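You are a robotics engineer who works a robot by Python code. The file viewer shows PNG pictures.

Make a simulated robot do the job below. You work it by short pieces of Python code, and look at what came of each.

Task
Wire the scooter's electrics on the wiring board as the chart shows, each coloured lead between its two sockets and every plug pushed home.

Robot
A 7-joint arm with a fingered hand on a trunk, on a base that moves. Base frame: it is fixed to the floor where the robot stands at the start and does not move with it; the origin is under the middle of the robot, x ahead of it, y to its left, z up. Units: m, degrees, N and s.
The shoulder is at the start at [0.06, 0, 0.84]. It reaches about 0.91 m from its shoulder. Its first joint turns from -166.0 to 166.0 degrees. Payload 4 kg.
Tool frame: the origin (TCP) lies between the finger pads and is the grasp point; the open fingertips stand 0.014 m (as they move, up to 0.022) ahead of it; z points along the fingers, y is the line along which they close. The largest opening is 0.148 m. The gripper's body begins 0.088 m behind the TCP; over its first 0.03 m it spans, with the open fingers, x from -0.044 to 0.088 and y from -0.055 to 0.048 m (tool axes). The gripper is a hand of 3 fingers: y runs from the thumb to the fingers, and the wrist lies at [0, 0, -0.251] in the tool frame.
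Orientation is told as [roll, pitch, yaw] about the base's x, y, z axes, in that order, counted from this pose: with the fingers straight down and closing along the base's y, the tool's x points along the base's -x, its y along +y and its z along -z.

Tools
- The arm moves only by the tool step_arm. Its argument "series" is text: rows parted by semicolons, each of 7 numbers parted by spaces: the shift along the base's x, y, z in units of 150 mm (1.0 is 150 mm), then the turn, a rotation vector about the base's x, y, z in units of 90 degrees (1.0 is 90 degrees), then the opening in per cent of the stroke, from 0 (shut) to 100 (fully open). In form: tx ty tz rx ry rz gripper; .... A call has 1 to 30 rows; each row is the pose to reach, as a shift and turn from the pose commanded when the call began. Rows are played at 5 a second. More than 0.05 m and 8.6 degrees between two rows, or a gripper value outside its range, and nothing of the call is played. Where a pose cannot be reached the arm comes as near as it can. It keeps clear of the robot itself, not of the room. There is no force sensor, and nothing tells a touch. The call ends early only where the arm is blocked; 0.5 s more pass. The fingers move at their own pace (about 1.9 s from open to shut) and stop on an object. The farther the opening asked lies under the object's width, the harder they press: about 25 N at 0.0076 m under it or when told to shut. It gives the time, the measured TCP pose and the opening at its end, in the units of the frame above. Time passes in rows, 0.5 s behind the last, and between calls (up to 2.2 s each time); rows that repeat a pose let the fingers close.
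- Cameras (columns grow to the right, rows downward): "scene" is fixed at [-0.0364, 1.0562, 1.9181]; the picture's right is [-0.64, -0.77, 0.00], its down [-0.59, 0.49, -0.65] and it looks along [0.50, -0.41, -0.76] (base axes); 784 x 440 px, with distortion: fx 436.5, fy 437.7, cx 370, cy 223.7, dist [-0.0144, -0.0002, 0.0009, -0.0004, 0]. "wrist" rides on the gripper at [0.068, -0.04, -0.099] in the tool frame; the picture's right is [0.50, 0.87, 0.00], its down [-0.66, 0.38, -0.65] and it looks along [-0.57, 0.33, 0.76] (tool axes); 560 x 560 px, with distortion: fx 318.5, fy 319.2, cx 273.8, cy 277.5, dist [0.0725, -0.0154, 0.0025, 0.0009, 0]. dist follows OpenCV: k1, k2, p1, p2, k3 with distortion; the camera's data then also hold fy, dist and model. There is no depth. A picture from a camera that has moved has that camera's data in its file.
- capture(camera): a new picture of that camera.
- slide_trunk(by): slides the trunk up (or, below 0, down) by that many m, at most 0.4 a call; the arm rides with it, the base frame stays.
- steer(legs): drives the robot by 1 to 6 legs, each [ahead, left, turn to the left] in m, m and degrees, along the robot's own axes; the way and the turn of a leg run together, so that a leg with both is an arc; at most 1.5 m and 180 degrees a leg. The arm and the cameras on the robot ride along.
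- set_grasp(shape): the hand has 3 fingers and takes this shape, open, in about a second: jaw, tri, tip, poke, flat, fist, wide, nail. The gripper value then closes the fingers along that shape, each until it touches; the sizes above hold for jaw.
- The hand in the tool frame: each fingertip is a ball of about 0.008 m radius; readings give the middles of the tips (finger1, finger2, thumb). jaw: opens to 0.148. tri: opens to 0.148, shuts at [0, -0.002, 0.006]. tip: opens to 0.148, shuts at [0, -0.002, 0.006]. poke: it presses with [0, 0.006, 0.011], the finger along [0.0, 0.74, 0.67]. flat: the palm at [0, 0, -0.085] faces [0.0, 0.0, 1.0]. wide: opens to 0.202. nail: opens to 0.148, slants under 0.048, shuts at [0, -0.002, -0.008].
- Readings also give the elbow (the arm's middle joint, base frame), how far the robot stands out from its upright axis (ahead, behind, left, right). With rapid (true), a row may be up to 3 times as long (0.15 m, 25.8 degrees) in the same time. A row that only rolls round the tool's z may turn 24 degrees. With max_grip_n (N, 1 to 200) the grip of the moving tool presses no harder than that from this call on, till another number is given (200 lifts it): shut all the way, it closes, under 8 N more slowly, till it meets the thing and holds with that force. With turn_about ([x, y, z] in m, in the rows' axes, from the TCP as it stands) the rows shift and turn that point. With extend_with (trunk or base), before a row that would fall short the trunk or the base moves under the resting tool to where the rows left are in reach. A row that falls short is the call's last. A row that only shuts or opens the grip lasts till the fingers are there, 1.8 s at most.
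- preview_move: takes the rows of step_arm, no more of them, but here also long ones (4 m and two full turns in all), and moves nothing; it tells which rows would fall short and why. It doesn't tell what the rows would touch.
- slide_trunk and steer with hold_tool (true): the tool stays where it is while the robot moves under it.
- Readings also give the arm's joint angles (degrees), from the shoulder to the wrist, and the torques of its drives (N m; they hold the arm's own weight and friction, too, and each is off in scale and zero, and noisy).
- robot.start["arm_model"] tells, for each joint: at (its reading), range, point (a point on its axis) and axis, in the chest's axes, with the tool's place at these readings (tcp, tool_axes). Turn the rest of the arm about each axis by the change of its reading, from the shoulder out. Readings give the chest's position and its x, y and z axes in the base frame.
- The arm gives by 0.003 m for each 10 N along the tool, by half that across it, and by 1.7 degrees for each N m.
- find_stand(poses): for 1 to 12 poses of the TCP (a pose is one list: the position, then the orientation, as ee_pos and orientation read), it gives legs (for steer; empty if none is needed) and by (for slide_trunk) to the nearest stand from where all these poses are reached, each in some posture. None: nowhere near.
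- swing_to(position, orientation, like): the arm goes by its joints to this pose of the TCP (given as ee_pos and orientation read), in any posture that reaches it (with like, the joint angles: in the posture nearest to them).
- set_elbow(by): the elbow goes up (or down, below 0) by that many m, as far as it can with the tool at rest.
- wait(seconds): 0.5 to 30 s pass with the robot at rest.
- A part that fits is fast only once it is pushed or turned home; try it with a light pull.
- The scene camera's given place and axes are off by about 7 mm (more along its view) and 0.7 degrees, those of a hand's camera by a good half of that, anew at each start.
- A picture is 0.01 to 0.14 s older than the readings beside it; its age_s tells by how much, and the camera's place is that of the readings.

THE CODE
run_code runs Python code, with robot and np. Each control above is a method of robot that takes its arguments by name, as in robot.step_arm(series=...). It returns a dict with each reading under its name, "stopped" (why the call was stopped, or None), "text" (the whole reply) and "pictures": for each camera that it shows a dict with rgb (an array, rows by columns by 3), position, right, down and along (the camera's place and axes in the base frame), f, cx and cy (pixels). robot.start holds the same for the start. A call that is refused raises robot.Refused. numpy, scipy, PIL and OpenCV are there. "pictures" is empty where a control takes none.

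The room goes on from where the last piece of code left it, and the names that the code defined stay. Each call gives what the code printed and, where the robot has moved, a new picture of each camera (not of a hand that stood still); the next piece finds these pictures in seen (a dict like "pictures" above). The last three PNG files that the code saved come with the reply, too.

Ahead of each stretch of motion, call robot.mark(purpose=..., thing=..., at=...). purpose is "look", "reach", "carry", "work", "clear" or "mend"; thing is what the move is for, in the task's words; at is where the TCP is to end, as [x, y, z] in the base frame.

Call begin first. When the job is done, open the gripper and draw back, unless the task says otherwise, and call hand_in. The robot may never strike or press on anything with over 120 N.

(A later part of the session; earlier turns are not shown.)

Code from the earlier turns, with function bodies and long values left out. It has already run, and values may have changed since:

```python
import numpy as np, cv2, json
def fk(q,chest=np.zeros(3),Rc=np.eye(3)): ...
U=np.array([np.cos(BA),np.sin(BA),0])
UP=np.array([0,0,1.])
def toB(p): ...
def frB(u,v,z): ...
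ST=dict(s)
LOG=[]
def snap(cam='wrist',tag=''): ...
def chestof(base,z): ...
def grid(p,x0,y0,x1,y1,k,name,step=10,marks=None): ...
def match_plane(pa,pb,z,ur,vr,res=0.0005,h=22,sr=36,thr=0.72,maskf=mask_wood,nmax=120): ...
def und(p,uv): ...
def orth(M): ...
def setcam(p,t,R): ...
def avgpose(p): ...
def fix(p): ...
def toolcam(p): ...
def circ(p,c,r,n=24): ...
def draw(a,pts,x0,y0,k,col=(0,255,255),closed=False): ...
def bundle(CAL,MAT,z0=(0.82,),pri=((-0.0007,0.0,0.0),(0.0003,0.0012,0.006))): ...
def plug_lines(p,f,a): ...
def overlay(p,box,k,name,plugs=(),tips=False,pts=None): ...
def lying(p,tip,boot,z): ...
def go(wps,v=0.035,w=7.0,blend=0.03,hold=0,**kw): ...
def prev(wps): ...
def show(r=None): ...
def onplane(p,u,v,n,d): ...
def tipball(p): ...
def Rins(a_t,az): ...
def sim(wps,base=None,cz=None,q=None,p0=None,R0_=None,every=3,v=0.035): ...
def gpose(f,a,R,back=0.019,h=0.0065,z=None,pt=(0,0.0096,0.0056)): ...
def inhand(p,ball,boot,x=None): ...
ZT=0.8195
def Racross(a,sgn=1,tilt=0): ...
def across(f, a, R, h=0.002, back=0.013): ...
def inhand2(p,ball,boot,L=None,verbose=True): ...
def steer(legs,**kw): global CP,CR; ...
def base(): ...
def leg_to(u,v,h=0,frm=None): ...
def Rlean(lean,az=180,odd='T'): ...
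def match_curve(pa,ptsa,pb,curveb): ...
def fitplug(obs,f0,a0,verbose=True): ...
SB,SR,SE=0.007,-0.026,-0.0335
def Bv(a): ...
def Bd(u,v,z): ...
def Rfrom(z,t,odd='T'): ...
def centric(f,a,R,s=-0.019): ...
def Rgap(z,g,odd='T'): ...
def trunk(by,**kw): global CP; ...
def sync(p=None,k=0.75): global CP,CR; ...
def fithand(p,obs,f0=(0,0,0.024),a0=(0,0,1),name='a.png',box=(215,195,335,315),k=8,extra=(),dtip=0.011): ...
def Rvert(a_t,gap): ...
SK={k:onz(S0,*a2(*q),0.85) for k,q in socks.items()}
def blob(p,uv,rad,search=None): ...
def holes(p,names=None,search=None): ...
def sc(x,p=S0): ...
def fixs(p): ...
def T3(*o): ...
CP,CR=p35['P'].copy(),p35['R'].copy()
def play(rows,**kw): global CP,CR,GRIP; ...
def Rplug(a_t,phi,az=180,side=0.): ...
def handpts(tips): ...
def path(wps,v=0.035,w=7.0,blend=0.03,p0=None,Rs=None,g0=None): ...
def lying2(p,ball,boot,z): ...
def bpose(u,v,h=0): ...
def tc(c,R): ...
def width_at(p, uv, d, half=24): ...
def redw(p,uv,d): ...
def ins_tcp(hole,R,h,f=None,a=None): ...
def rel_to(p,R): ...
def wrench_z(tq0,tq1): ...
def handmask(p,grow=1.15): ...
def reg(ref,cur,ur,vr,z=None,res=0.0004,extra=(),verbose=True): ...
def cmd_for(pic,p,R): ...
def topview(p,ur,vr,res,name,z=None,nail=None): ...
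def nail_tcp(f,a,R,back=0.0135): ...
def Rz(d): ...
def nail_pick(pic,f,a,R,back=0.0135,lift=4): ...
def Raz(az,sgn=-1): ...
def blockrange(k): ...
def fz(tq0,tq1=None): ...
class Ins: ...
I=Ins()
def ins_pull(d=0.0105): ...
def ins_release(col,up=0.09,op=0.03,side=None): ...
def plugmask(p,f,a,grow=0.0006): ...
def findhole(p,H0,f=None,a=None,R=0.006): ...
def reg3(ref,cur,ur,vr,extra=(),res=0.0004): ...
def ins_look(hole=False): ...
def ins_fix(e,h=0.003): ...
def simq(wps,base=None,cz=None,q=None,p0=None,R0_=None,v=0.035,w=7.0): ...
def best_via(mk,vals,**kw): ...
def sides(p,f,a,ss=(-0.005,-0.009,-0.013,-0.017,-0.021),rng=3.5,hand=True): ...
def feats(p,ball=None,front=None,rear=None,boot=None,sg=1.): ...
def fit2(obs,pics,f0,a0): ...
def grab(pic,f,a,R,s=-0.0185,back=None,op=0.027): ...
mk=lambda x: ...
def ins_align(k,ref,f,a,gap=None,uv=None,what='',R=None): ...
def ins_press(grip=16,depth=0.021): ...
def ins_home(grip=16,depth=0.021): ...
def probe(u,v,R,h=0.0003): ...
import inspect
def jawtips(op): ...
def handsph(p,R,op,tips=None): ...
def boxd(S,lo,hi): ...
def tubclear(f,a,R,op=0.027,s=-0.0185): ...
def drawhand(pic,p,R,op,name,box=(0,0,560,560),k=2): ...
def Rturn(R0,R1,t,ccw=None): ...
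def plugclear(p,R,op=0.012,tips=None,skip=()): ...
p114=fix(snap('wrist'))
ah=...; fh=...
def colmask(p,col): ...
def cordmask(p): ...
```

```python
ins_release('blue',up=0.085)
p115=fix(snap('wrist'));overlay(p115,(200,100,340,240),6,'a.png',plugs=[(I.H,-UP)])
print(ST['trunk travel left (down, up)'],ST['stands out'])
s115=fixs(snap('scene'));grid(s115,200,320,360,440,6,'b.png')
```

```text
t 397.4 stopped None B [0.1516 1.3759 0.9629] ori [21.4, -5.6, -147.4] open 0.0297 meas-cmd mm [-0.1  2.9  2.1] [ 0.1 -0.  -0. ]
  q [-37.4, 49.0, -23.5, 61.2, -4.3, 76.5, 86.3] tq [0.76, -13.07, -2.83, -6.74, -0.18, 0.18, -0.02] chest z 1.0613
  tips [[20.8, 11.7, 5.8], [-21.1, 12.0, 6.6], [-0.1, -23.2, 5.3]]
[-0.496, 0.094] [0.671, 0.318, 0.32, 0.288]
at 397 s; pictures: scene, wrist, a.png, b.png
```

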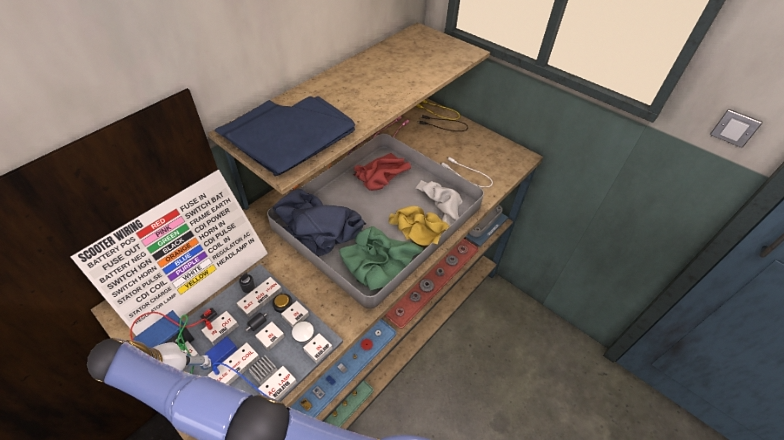

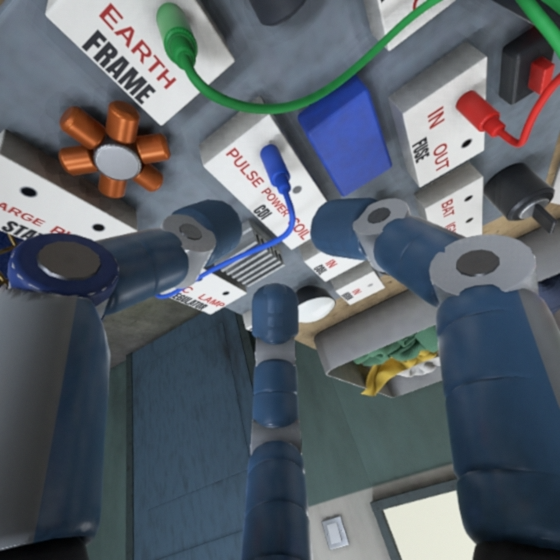

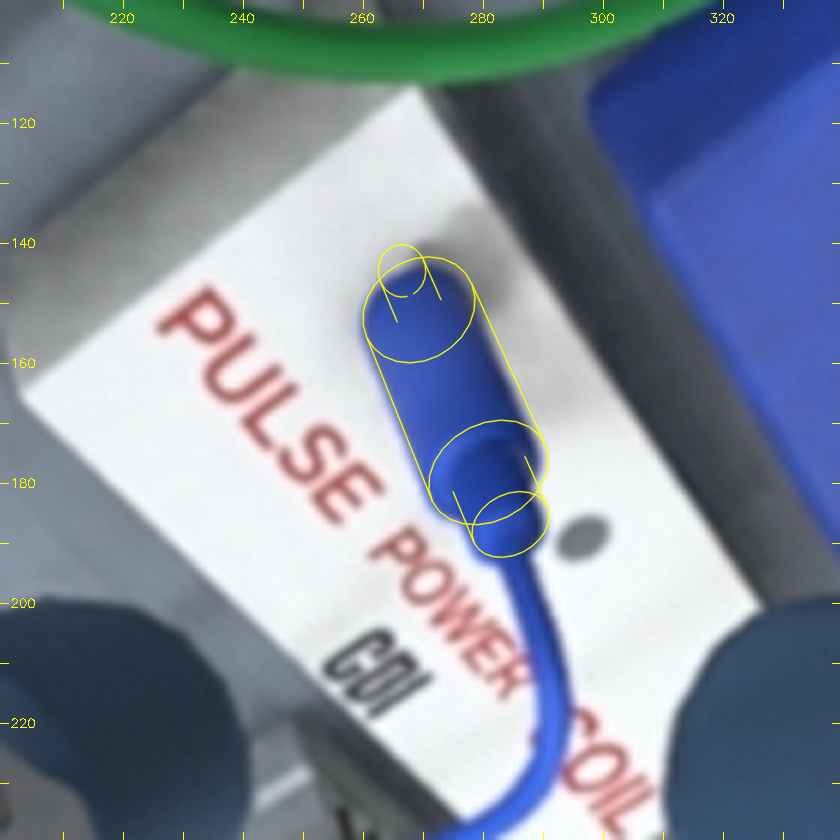

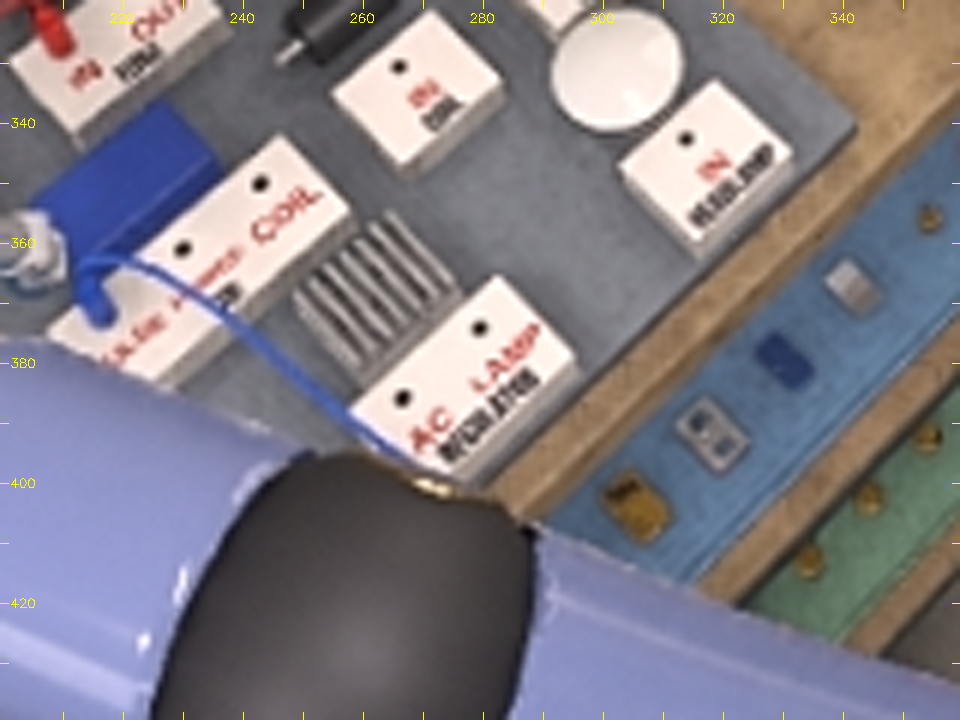

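```python
zg=Bd(0.47,0,-0.883);Rg=Rgap(zg,U);cg=frB(-0.024,1.30,0.685);pl=tc(cg,Rg)-0.075*zg-0.012*U
bb=bpose(-0.487,1.194,1.4);d_=frB(-0.487,1.194,0)-frB(*base()[:2],0)
def mk(x): return [(frB(-0.02,1.34+x[0],0.96),Rturn(CR,Rg,(x[1],0.5)),None),(frB(-0.085,1.31+x[0]*0.5,0.87),Rturn(CR,Rg,(1,0.9)),None),(pl,Rg,None)]
x=best_via(mk,[(a_,b_) for a_ in (-0.06,-0.03,0,0.03) for b_ in (0.3,0.6,1.0)],base=bb,p0=CP+d_)
q=sim(mk(x)+[(tc(cg,Rg),Rg,None)],base=bb,p0=CP+d_,every=2)
```

```text
490 ((0.03, 1.0), array([-76.,  61., -55., 145., -39., -40.,  88.]), np.float64(0.0))
495 ((0.03, 0.6), array([-76.,  61., -54., 145., -39., -40.,  88.]), np.float64(0.0))
500 ((0.03, 0.3), array([-76.,  61., -54., 145., -39., -40.,  88.]), np.float64(0.0))
0 [0.109 1.373 0.961] [-39.  46. -24.  67.  -5.  72.  86.] e 0.0 elb [-0.22  1.36  1.27] wr [0.083 1.462 1.193]
2 [0.072 1.372 0.961] [-44.  34. -24.  89.  -9.  55.  84.] e 0.0 elb [-0.27  1.34  1.32] wr [0.013 1.441 1.194]
4 [0.027 1.371 0.96 ] [-49.  21. -25. 109. -16.  38.  83.] e 0.0 elb [-0.32  1.3   1.36] wr [-0.063  1.41   1.191]
6 [-0.016  1.368  0.956] [-54.  11. -27. 126. -25.  23.  84.] e 0.0 elb [-0.36  1.27  1.39] wr [-0.13   1.374  1.179]
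8 [-0.051  1.348  0.916] [-60.  11. -33. 137. -41.  12.  88.] e 0.0 elb [-0.36  1.27  1.39] wr [-0.169  1.348  1.138]
10 [-0.08   1.326  0.867] [-82.  25. -58. 146. -58.  -8.  98.] e 0.0 elb [-0.38  1.35  1.36] wr [-0.198  1.326  1.088]
12 [-0.079  1.311  0.805] [-80.  48. -59. 147. -47. -30.  92.] e 0.0 elb [-0.36  1.45  1.27] wr [-0.197  1.311  1.026]
14 [-0.064  1.301  0.744] [-74.  64. -53. 142. -38. -41.  89.] e 0.0 elb [-0.32  1.49  1.19] wr [-0.182  1.3    0.965]
16 [-0.033  1.3    0.698] [-69.  72. -49. 133. -35. -42.  89.] e 0.0 elb [-0.29  1.49  1.14] wr [-0.15  1.3   0.92]
17 [-0.027  1.3    0.69 ] [-68.  74. -49. 132. -35. -42.  89.] e 0.0 elb [-0.28  1.49  1.13] wr [-0.145  1.3    0.912]
at 397 s; pictures: none, as the robot has not moved
```

```python
def elbows(Q,b=None,cz=None):
    ch,Rc=chestof(ST['robot x, y, heading'] if b is None else b,ST['chest position'][2] if cz is None else cz)
    return np.array([toB(fk(q,ch,Rc)[2][3]) for q in Q])
res=[]
for bv in (1.15,1.194,1.24):
  bb=bpose(-0.495,bv,1.4);d_=frB(-0.495,bv,0)-frB(*base()[:2],0)
  for x in [(a_,b_) for a_ in (-0.1,-0.05,0,0.05) for b_ in (0.3,1.0)]:
    Q,e=simq(mk(x)+[(tc(cg,Rg),Rg,None)],base=bb,p0=CP+d_);E=elbows(Q,bb)
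    res.append((round(np.abs(np.diff(Q,axis=0)).sum()),bv,x,Q[-1].round(0).tolist(),round(e,3),E[:,1].max().round(2),Q[:,3].max().round(0)))
for r in sorted(res)[:10]: print(r)
print([ (l['time_s'],l['joint angles'],np.round(toB(l['elbow']),2).tolist()) for l in LOG if 'time_s' in l and 'elbow' in l and 200<l['time_s']<250][::3])
```

```text
(452, 1.15, (0.05, 1.0), [-70.0, 70.0, -46.0, 127.0, -36.0, -33.0, 93.0], np.float64(0.0), np.float64(1.45), np.float64(141.0))
(462, 1.24, (-0.1, 0.3), [-43.0, 61.0, -33.0, 133.0, -23.0, -37.0, 55.0], np.float64(0.043), np.float64(1.44), np.float64(147.0))
(467, 1.24, (-0.05, 1.0), [-42.0, 60.0, -31.0, 133.0, -21.0, -36.0, 52.0], np.float64(0.038), np.float64(1.44), np.float64(147.0))
(473, 1.15, (0.05, 0.3), [-70.0, 70.0, -46.0, 127.0, -36.0, -33.0, 93.0], np.float64(0.0), np.float64(1.45), np.float64(141.0))
(474, 1.15, (0, 1.0), [-70.0, 70.0, -46.0, 127.0, -36.0, -33.0, 93.0], np.float64(0.0), np.float64(1.45), np.float64(142.0))
(481, 1.24, (-0.1, 1.0), [-15.0, 53.0, -5.0, 133.0, 5.0, -33.0, 9.0], np.float64(0.044), np.float64(1.4), np.float64(147.0))
(489, 1.15, (0, 0.3), [-70.0, 70.0, -46.0, 127.0, -36.0, -33.0, 93.0], np.float64(0.0), np.float64(1.45), np.float64(142.0))
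(497, 1.15, (-0.05, 1.0), [-69.0, 70.0, -45.0, 127.0, -36.0, -33.0, 92.0], np.float64(0.0), np.float64(1.45), np.float64(144.0))
(498, 1.194, (0.05, 1.0), [-65.0, 72.0, -47.0, 130.0, -35.0, -40.0, 87.0], np.float64(0.0), np.float64(1.48), np.float64(145.0))
(499, 1.24, (-0.05, 0.3), [-51.0, 66.0, -40.0, 133.0, -29.0, -41.0, 67.0], np.float64(0.037), np.float64(1.48), np.float64(147.0))
[(202.9, [23.7, -12.5, 19.5, 113.7, 15.5, 79.7, -92.7], [-0.48, 1.23, 1.4]), (209.4, [7.1, 58.7, 17.0, 49.8, -4.5, 73.7, -81.7], [-0.04, 1.21, 1.2]), (212.9, [7.5, 59.4, 16.9, 51.8, -4.6, 70.9, -82.0], [-0.03, 1.21, 1.2]), (215.8, [7.3, 59.3, 16.9, 51.3, -4.6, 71.6, -81.9], [-0.04, 1.21, 1.2]), (222.1, [-10.6, 7.7, 3.8, 142.4, -3.6, 25.4, 17.8], [-0.34, 1.26, 1.39]), (226.2, [-22.3, 30.5, -12.8, 141.6, -12.6, -18.0, 26.4], [-0.23, 1.31, 1.33]), (230.7, [-21.3, 32.1, -12.8, 142.0, -12.5, -20.1, 26.0], [-0.22, 1.31, 1.33]), (237.5, [-16.7, 48.2, -1.6, 68.8, -11.0, 33.6, 23.2], [-0.16, 1.32, 1.26]), (240.7, [-15.8, 52.8, -1.0, 67.0, -10.3, 31.6, 22.7], [-0.14, 1.32, 1.23]), (243.6, [-15.8, 53.4, -1.1, 67.0, -10.3, 31.2, 22.8], [-0.14, 1.32, 1.23]), (249.0, [25.0, 25.3, 0.8, 96.7, -0.3, 58.0, -35.6], [-0.26, 1.17, 1.35])]
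at 397 s; pictures: none, as the robot has not moved
```

```python
robot.mark(purpose='reach',thing='second plug of the blue lead',at=list(map(float,tc(cg,Rg))))
steer([leg_to(-0.49,1.16,1.4)]);print(base())
def mk(x): return [(frB(-0.01,1.34+x[0],0.96),Rturn(CR,Rg,(x[1],0.5)),None),(frB(-0.072,1.31+x[0]*0.5,0.87),Rturn(CR,Rg,(x[2],0.9)),None),(pl,Rg,None)]
x=best_via(mk,[(a_,b_,c_) for a_ in (-0.03,0,0.03) for b_ in (0.3,0.6) for c_ in (0.7,1.0)])
Q,e=simq(mk(x));print(Q[:,3].max(),elbows(Q)[:,1].max(),e)
if e<0.004:
    go(mk(x),v=0.03,blend=0.03,hold=2);show()
    p116=fix(snap('wrist'));s116=fixs(snap('scene'))
```

```text
[-0.4918  1.1633  1.5   ]
383 ((0.03, 0.6, 0.7), array([-72.,  52., -46., 141., -31., -29.,  78.]), np.float64(0.0))
387 ((0.03, 0.3, 0.7), array([-72.,  53., -46., 141., -31., -29.,  79.]), np.float64(0.0))
388 ((0, 0.6, 0.7), array([-72.,  52., -46., 141., -31., -28.,  78.]), np.float64(0.0))
141.38550213100459 1.4281311892283768 0.00016691665767154887
t 402.1 stopped None B [-0.0723  1.3039  0.76  ] ori [28.1, 0.0, -83.6] open 0.0297 meas-cmd mm [1.3 4.1 3.5] [ 0.  -0.1  0. ]
  q [-70.8, 50.5, -44.4, 141.0, -29.5, -26.5, 75.8] tq [0.51, -8.81, -4.79, -0.63, 0.2, -0.16, -0.04] chest z 1.0603
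  tips [[20.8, 11.7, 5.8], [-21.3, 10.7, 5.7], [-0.1, -23.2, 5.3]]
at 402 s; pictures: scene, wrist
```

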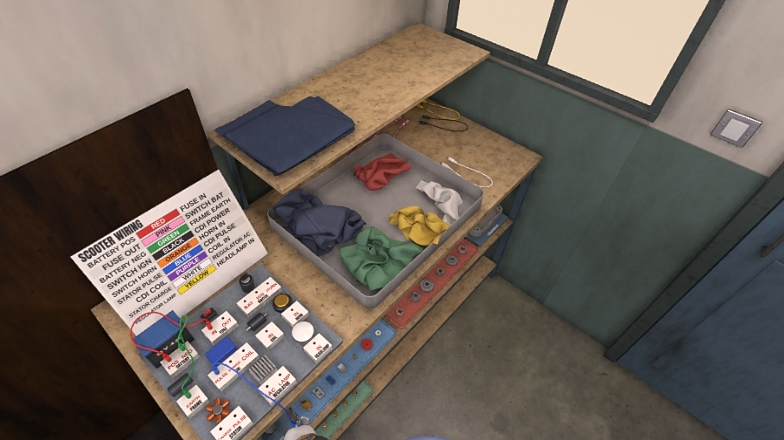

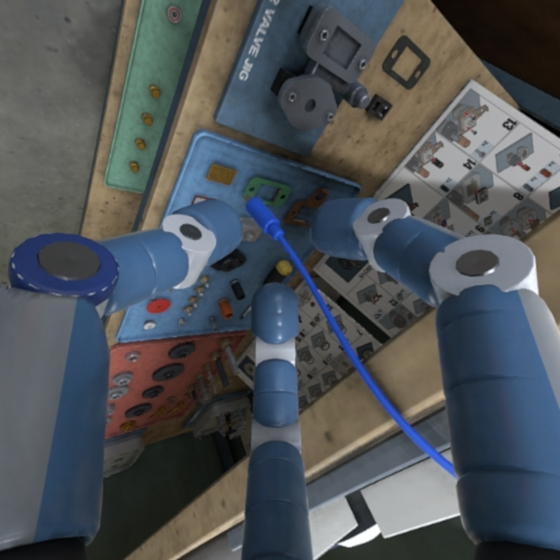

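```python
grid(p116,220,170,320,270,8,'a.png');grid(s116,260,380,340,440,10,'b.png')
```

```text
at 402 s; pictures: a.png, b.png
```

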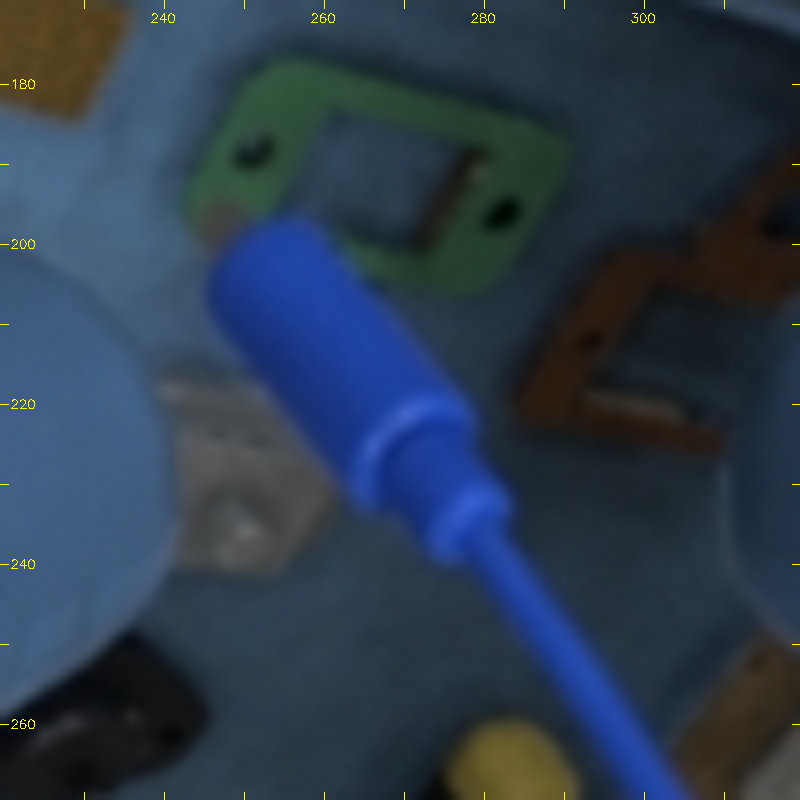

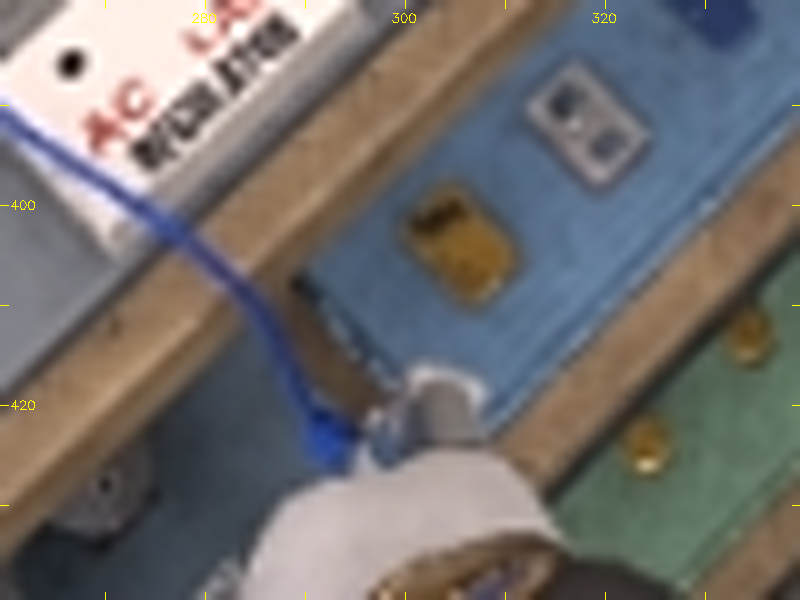

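```python
obs=feats(p116,ball=(248.3,198.3),front=(253.3,204),rear=(271,226.5),boot=(278.3,234.5),sg=0.7)+[(s116,-0.013,292.5,423.5,1.0)]
f,a=fit2(obs,[p116],frB(-0.03,1.30,0.68),-UP)
overlay(p116,(220,170,320,270),8,'a.png',plugs=[(f,a)])
```

```text
widths [17.7 17.9 18.3 18.5 18.5]
res [ 0.1 -0.  -0.3  0.   1.2  0.7 -0.9 -0.5  0.4  1.4 -0.1  0.2 -0.3 -0.2 -0.7  0.1 -0.6 -0.1 -0.4 -0.1] sd mm [1.6 1.  1.8] deg [1.5 0.7]
front [-0.0183  1.2691  0.6652] axis [-0.0723 -0.0852 -0.9937] grasp pt [-0.0169  1.2707  0.6841]
at 402 s; pictures: a.png
```

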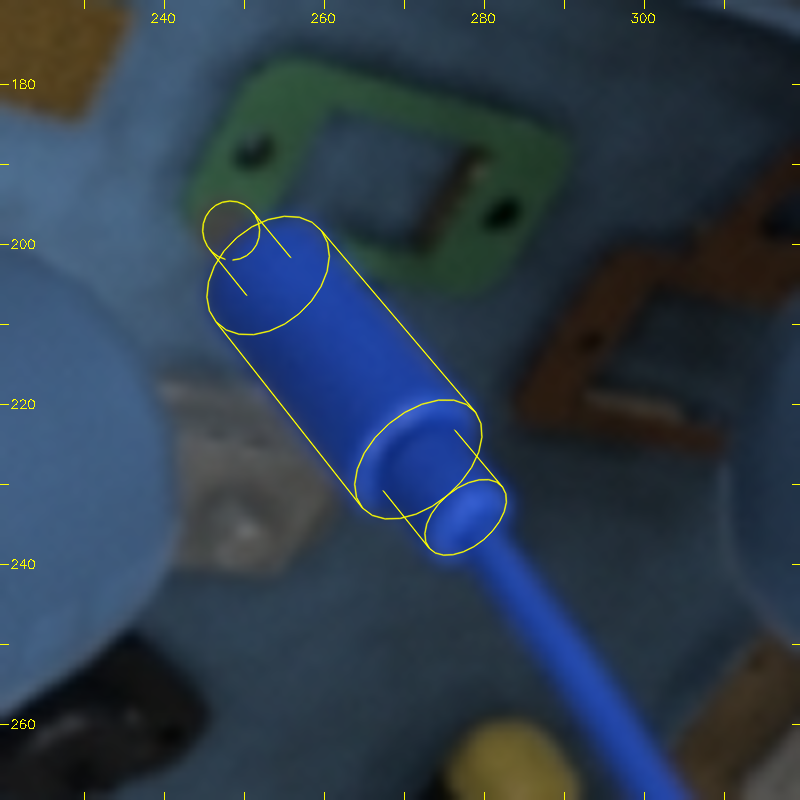

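```python
def slabclear(p,R,op,uf=-0.015): return round(1e3*boxd(handsph(p,R,op),(uf,0,ZT-0.035),(0.6,1.6,ZT)).min(),1)
cg=tc(f-0.0185*a,Rg);print(slabclear(cg,Rg,0.03))
pc,Rc=cmd_for(p116,cg-0.03*zg-0.006*U,Rg)
go([(pc,Rc,None)],v=0.02,hold=2);show()
p117=fix(snap('wrist'));overlay(p117,(220,170,330,280),8,'a.png',plugs=[(f,a)])
```

```text
10.8
t 403.8 stopped None B [-0.0434  1.2711  0.7137] ori [28.1, 0.0, -83.6] open 0.0297 meas-cmd mm [-1.3  3.7  1.8] [-0.  -0.2 -0.1]
  q [-61.9, 61.7, -42.4, 135.6, -29.2, -35.1, 74.7] tq [0.04, -9.56, -5.99, 0.21, 0.26, -0.24, -0.03] chest z 1.0612
  tips [[20.8, 11.7, 5.8], [-21.3, 10.7, 5.7], [-0.1, -23.2, 5.3]]
at 404 s; pictures: scene, wrist, a.png
```

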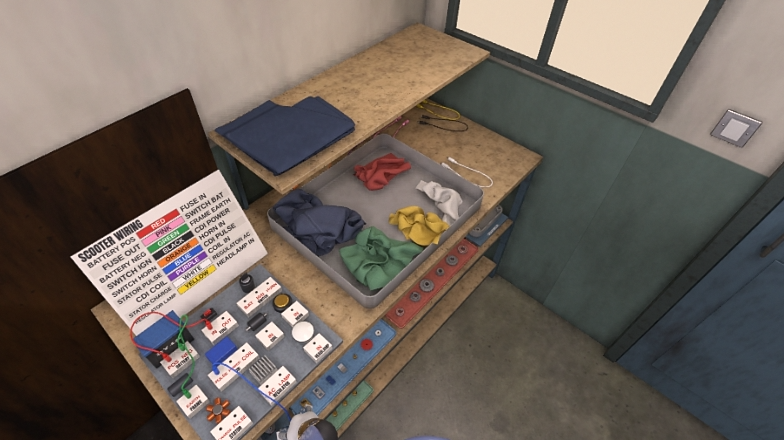

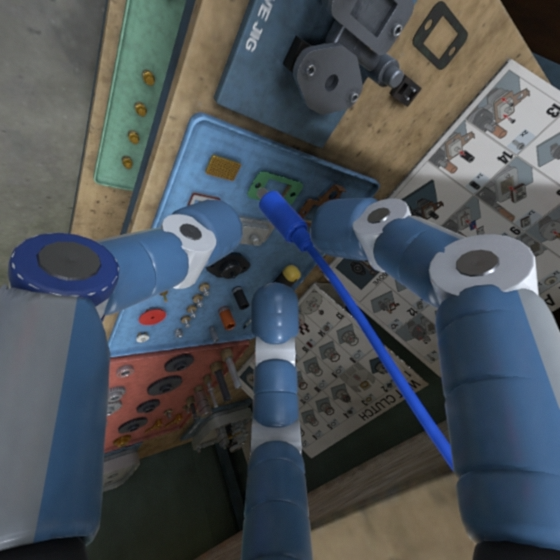

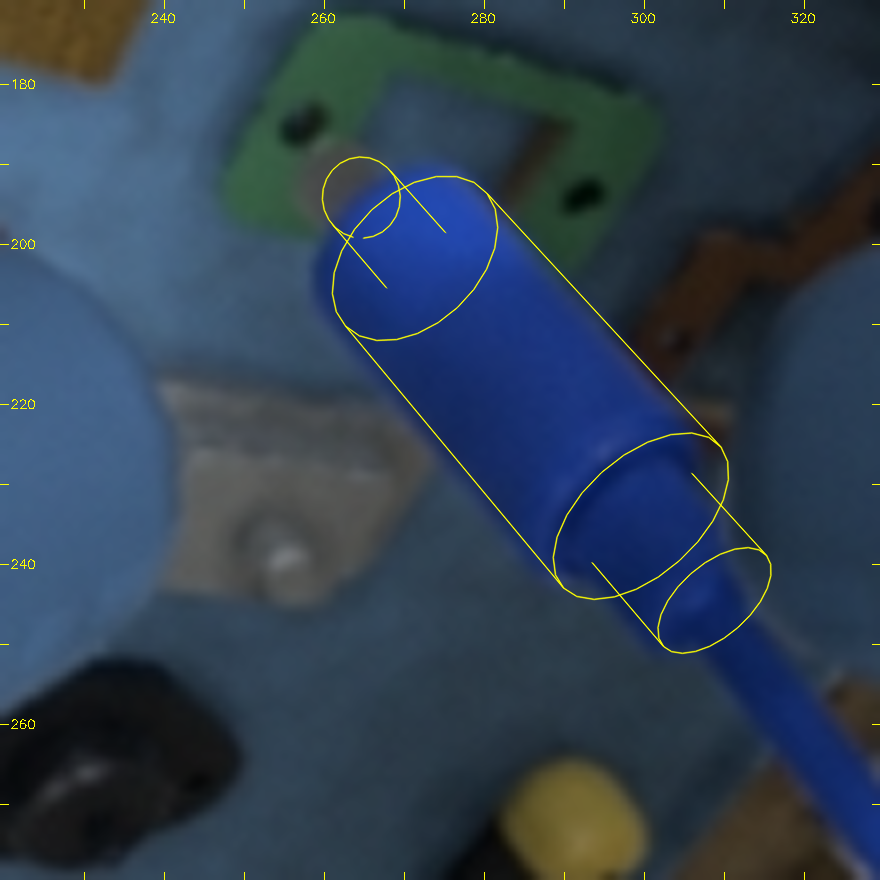

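```python
obs=feats(p117,ball=(261.5,193),front=(269.3,200.3),rear=(296,232),boot=(305.5,244.5),sg=0.7)+feats(p116,ball=(248.3,198.3),front=(253.3,204),rear=(271,226.5),boot=(278.3,234.5),sg=2.5)
f,a=fit2(obs,[p117],f,a)
p118=grab(p117,f,a,Rg,op=0.03)
p119=fix(snap('wrist'));grid(p119,215,195,335,315,7,'a.png')
```

```text
widths [24.8 25.3 25.7 26.  26.1]
res [ 1.1 -0.8 -0.4  0.   1.1  1.2  0.5 -1.7 -0.7 -0.5 -0.7 -0.4 -0.6 -0.2 -1.2 -0.5 -0.2  0.3 -0.3  0.2 -0.2  0.7  0.2  0.8] sd mm [1.1 0.6 1.1] deg [1.2 0.5]
front [-0.0203  1.2697  0.6653] axis [-0.0611 -0.0834 -0.9946] grasp pt [-0.0191  1.2712  0.6842]
centre error (tool mm) [-0.7 -0.3  1.2]
t 406.5 stopped None B [-0.0231  1.2721  0.6899] ori [27.7, 0.2, -83.6] open 0.0119 meas-cmd mm [-1.9  4.7  2.2] [ 0.2  0.1 -0.2]
  q [-58.7, 65.6, -41.1, 130.4, -30.4, -35.1, 76.4] tq [0.42, -9.85, -5.97, -0.23, 0.22, -0.19, 0.01] chest z 1.0586
  tips [[11.6, 6.1, 4.6], [-10.9, 6.0, 4.8], [0.5, -12.2, 5.5]]
at 407 s; pictures: scene, wrist, b.png, a.png
```

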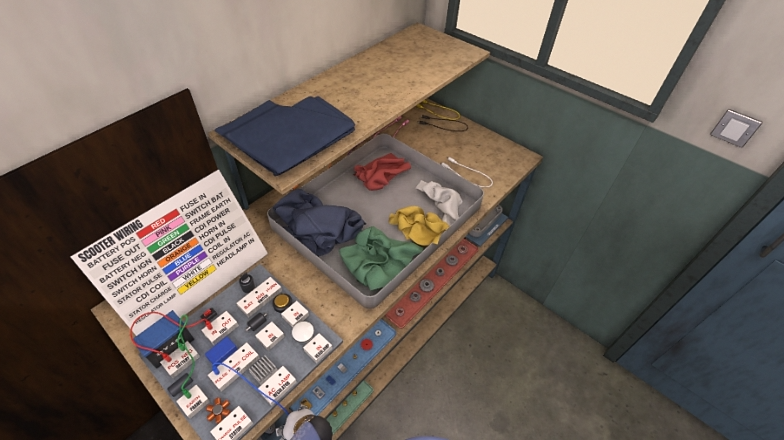

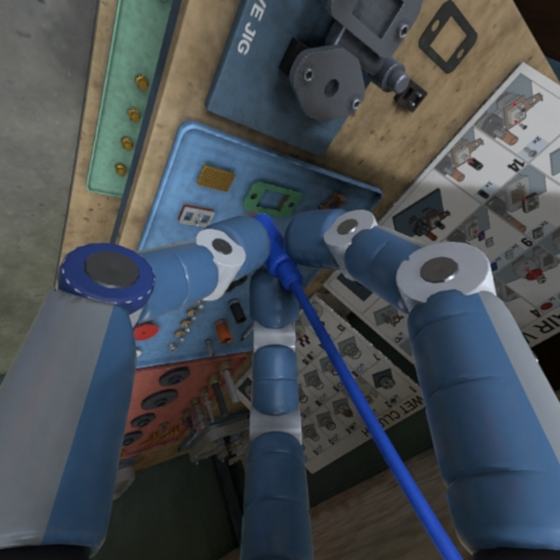

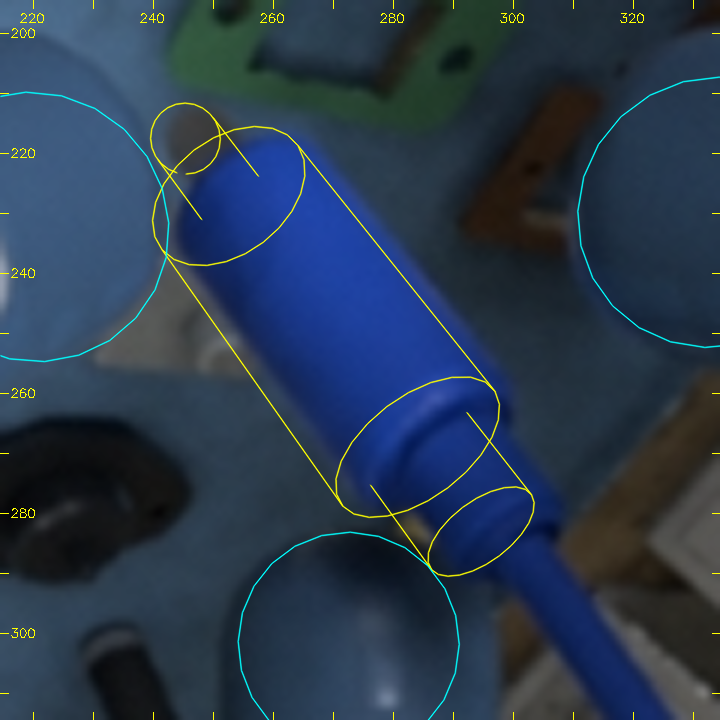

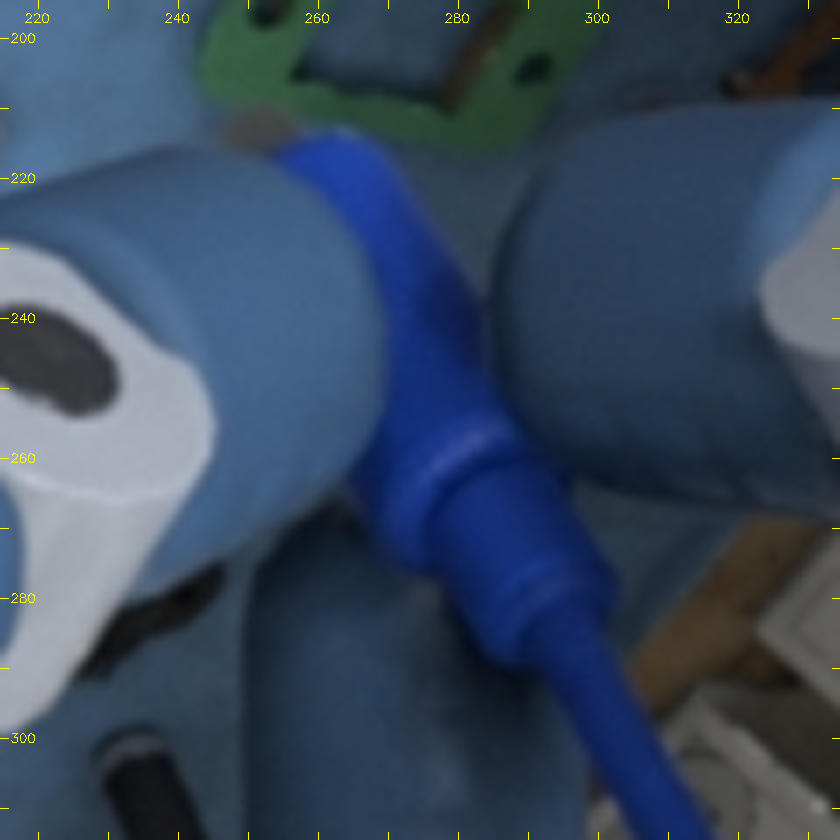

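```python
fh,ah=fithand(p119,[(SB,252.5,216,1),(0.,259.5,224,1),(SR,281,265,0.8),(SE,292,281,0.8),('w',SR,31,1)],(0,-0.008,0.023),(0.05,-0.45,0.9),dtip=0.012)
sync(p119)
k='ST_PULSE';ae=ah+np.array([0,0.08,0]);ae/=np.linalg.norm(ae);Ri=Rvert(ae,-115);ph=ins_tcp(SK[k],Ri,0.026,fh,ae)
def mk(x): return [(CP+0.03*UP-0.022*U,None,None),(frB(-0.06,1.29+x[0],0.83),Rturn(CR,Ri,(x[1]*0.4,0.0)),None),(frB(-0.055,1.35+x[0],0.925),Rturn(CR,Ri,(x[1],0.35)),None),(frB(-0.01,1.385,0.945),Rturn(CR,Ri,(1,0.85)),None),(ph,Ri,None)]
x=best_via(mk,[(a_,b_) for a_ in (-0.02,0,0.02) for b_ in (0.3,0.6,0.9)]);sim(mk(x),every=3)
print(min(slabclear(p,R,0.012) for p,R,g in path(mk(x))),plugclear(ins_tcp(SK[k],Ri,-0.011,fh,ae),Ri,0.03))
```

```text
res [ 0.4 -0.9 -1.   0.7  2.   1.3 -1.5 -1.2  0.8  0.  -0.1  0.   0. ] sd mm [0.4 0.3 0.6] deg [0.9 0.6]
f [-1.3 -7.7 25.4] a [-0.066 -0.4    0.914] theta 23.9 tips along [-25.4 -23.6 -16.5] dist [12.1 12.  12.1]
479 ((0.02, 0.3), array([-41.,  46., -20.,  72.,  -1.,  76., 140.]), np.float64(0.0))
492 ((0, 0.3), array([-39.,  46., -18.,  72.,  -2.,  76., 142.]), np.float64(0.0))
506 ((0.02, 0.6), array([-37.,  45., -13.,  72.,  -6.,  76., 144.]), np.float64(0.0))
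0 [-0.028  1.271  0.698] [-60.  64. -42. 132. -30. -35.  76.] e 0.0 elb [-0.26  1.43  1.18] wr [-0.145  1.27   0.919]
3 [-0.053  1.292  0.779] [-64.  44. -44. 138. -41. -19.  79.] e 0.0 elb [-0.31  1.39  1.28] wr [-0.162  1.296  1.004]
6 [-0.059  1.324  0.852] [-48.  22. -20. 134. -46.  11.  86.] e 0.0 elb [-0.32  1.28  1.36] wr [-0.156  1.338  1.082]
9 [-0.056  1.354  0.9  ] [-44.  17. -10. 126. -29.  27.  90.] e 0.0 elb [-0.33  1.26  1.37] wr [-0.142  1.376  1.134]
12 [-0.048  1.372  0.928] [-46.  19. -11. 115. -21.  41. 102.] e 0.0 elb [-0.33  1.27  1.36] wr [-0.115  1.412  1.166]
15 [-0.033  1.377  0.935] [-46.  26. -13. 102. -14.  55. 113.] e 0.0 elb [-0.3   1.29  1.34] wr [-0.07   1.443  1.174]
18 [-0.017  1.383  0.942] [-45.  34. -16.  89.  -7.  69. 124.] e 0.0 elb [-0.27  1.32  1.32] wr [-0.018  1.463  1.179]
21 [0.021 1.375 0.931] [-42.  43. -19.  76.  -2.  75. 136.] e 0.0 elb [-0.24  1.33  1.28] wr [0.039 1.457 1.167]
23 [0.04  1.368 0.922] [-41.  46. -20.  72.  -1.  76. 140.] e 0.0 elb [-0.23  1.33  1.27] wr [0.059 1.45  1.158]
15.7 {'FUSE_IN': 181, 'BAT_POS': 137, 'EARTH': 47, 'BAT_NEG': 143, 'CDI_PULSE': 69, 'top': 3}
at 407 s; pictures: a.png
```

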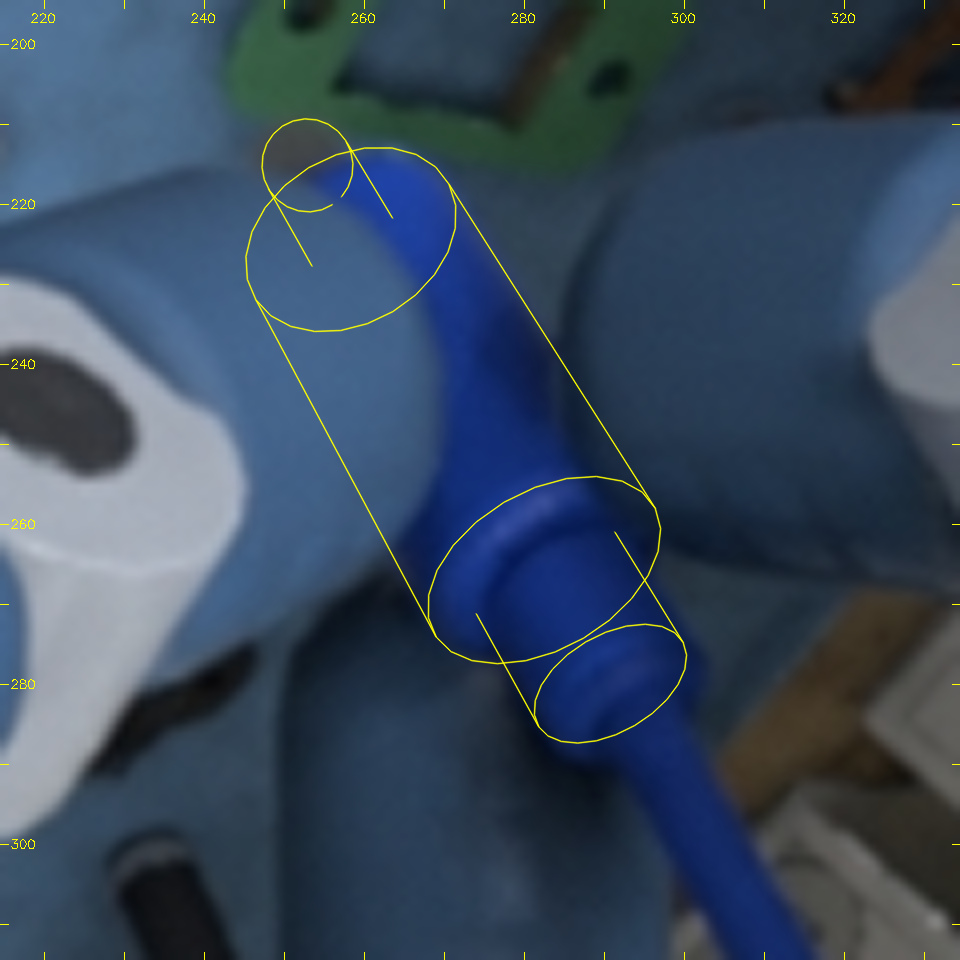

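```python
robot.mark(purpose='carry',thing='blue lead to STATOR PULSE',at=list(map(float,ph)))
go(mk(x),v=0.024,blend=0.02,hold=2);show()
p120=fix(snap('wrist'));s120=fixs(snap('scene'));overlay(toolcam(p120),(215,185,335,315),7,'a.png',plugs=[(fh,ah)]);grid(s120,160,320,320,440,6,'b.png')
```

```text
t 412.2 stopped None B [0.0386 1.3681 0.9226] ori [19.1, 3.8, 162.8] open 0.0123 meas-cmd mm [-1.7  0.1  0.8] [0.2 0.1 0. ]
  q [-41.4, 46.4, -22.0, 72.3, 0.5, 75.9, 139.7] tq [-0.07, -13.14, -2.91, -5.96, -0.22, 0.17, -0.01] chest z 1.0591
  tips [[11.1, 7.1, 5.2], [-10.9, 6.0, 4.8], [-0.3, -10.6, 5.3]]
at 412 s; pictures: scene, wrist, a.png, b.png
```

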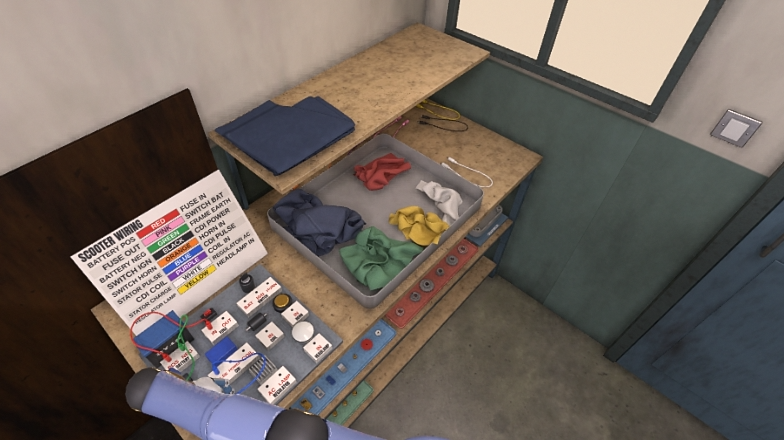

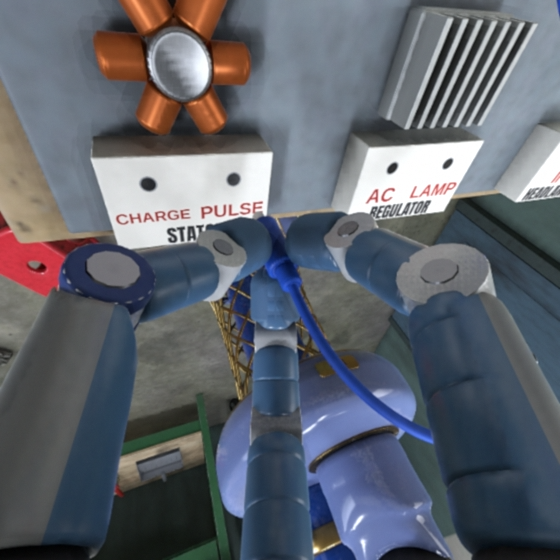

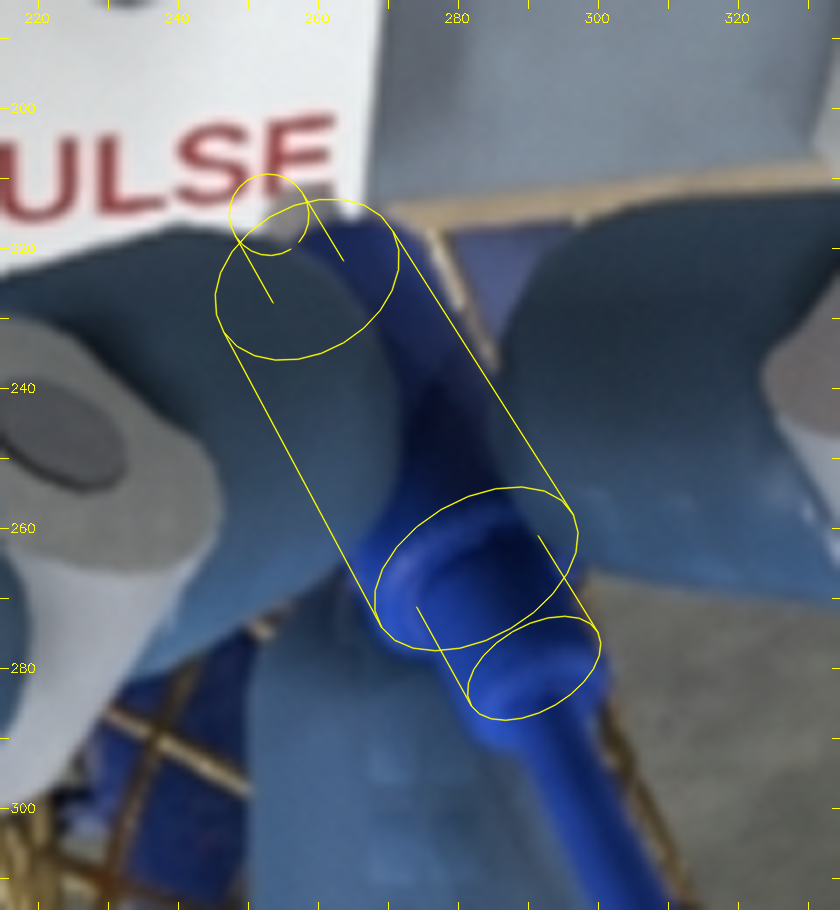

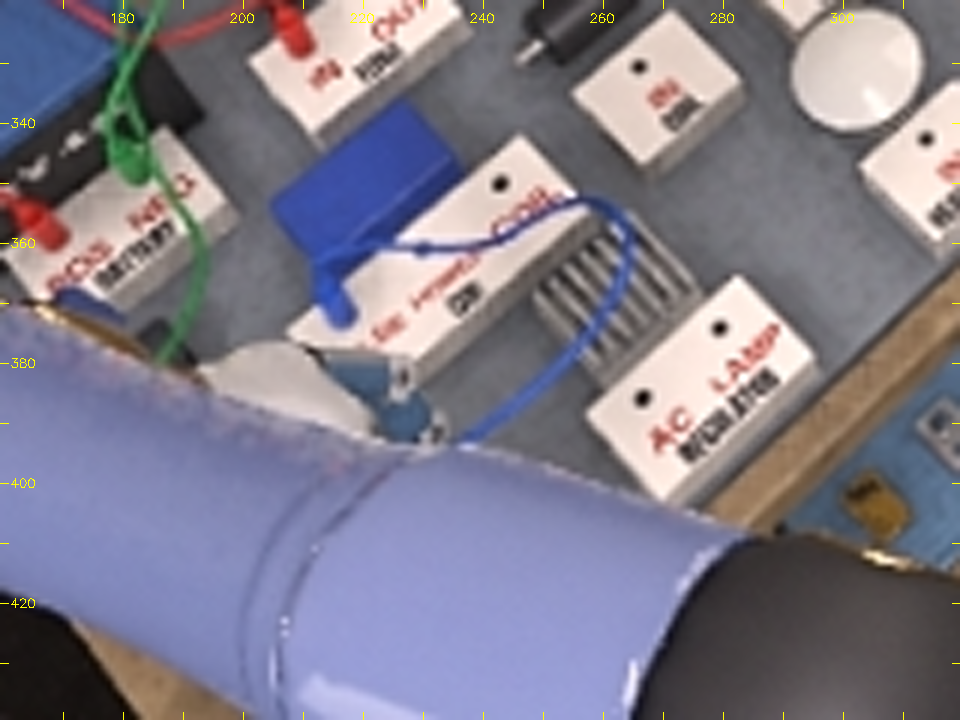

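```python
fh,ah=fithand(p120,[(SB,257.5,216.5,0.8),(0.,263,226.5,1),(SR,281,267,0.8),(SE,291,283,0.8),('w',SR,31.5,1)],fh,ah,dtip=0.012)
print(Bv(p120['R']@ah))
```

```text
res [ 0.2  0.  -0.6 -0.4  2.3  1.1 -1.4 -1.1  0.3  0.9 -0.3 -0.6 -0.3] sd mm [0.4 0.3 0.6] deg [0.8 0.6]
f [-1.2 -5.9 25.5] a [-0.046 -0.343  0.938] theta 20.2 tips along [-24.1 -23.  -17.4] dist [12.4 11.6 11.3]
[ 0.0249  0.0056 -0.9997]
at 412 s; pictures: a.png
```

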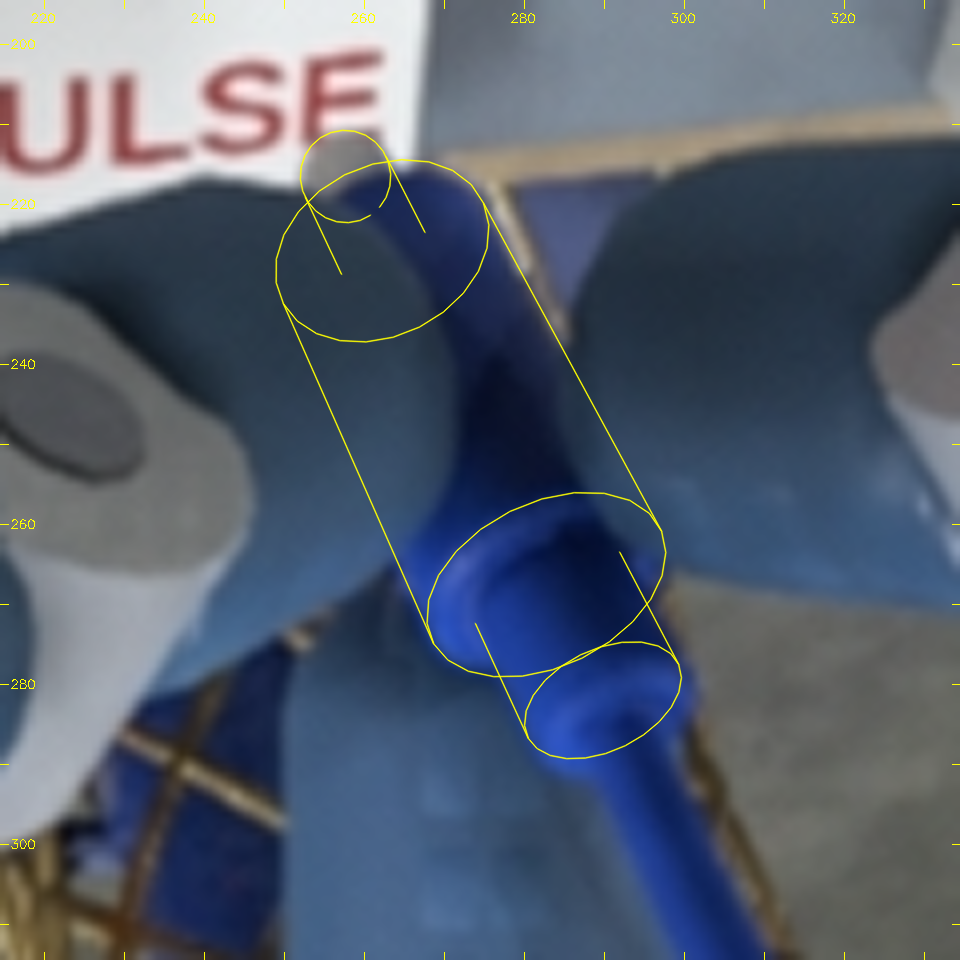

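```python
ins_align('ST_PULSE',p120,fh,ah,gap=-115,what='blue plug into STATOR PULSE')
```

```text
hole corr 0.99
hole [0.0416 1.3691 0.8598] was [0.0404 1.3666 0.8598]
  hole seen [0.2 0.2 0. ] corr 0.92
tip-hole mm [ 1.7 -0.   5.2] axis [ 0.003  0.004 -1.   ]
t 413.8 stopped None B [0.0442 1.372  0.9006] ori [19.7, 2.8, 162.4] open 0.0123 meas-cmd mm [1.1 0.4 2.2] [ 0.4 -0.2  0. ]
  q [-40.4, 50.0, -21.3, 69.9, 1.6, 75.8, 139.8] tq [0.39, -13.39, -2.96, -6.21, -0.14, 0.3, -0.05] chest z 1.0591
  tips [[10.9, 5.8, 4.8], [-10.9, 6.0, 4.8], [-0.3, -10.6, 5.3]]
at 414 s; pictures: scene, wrist, a.png
```

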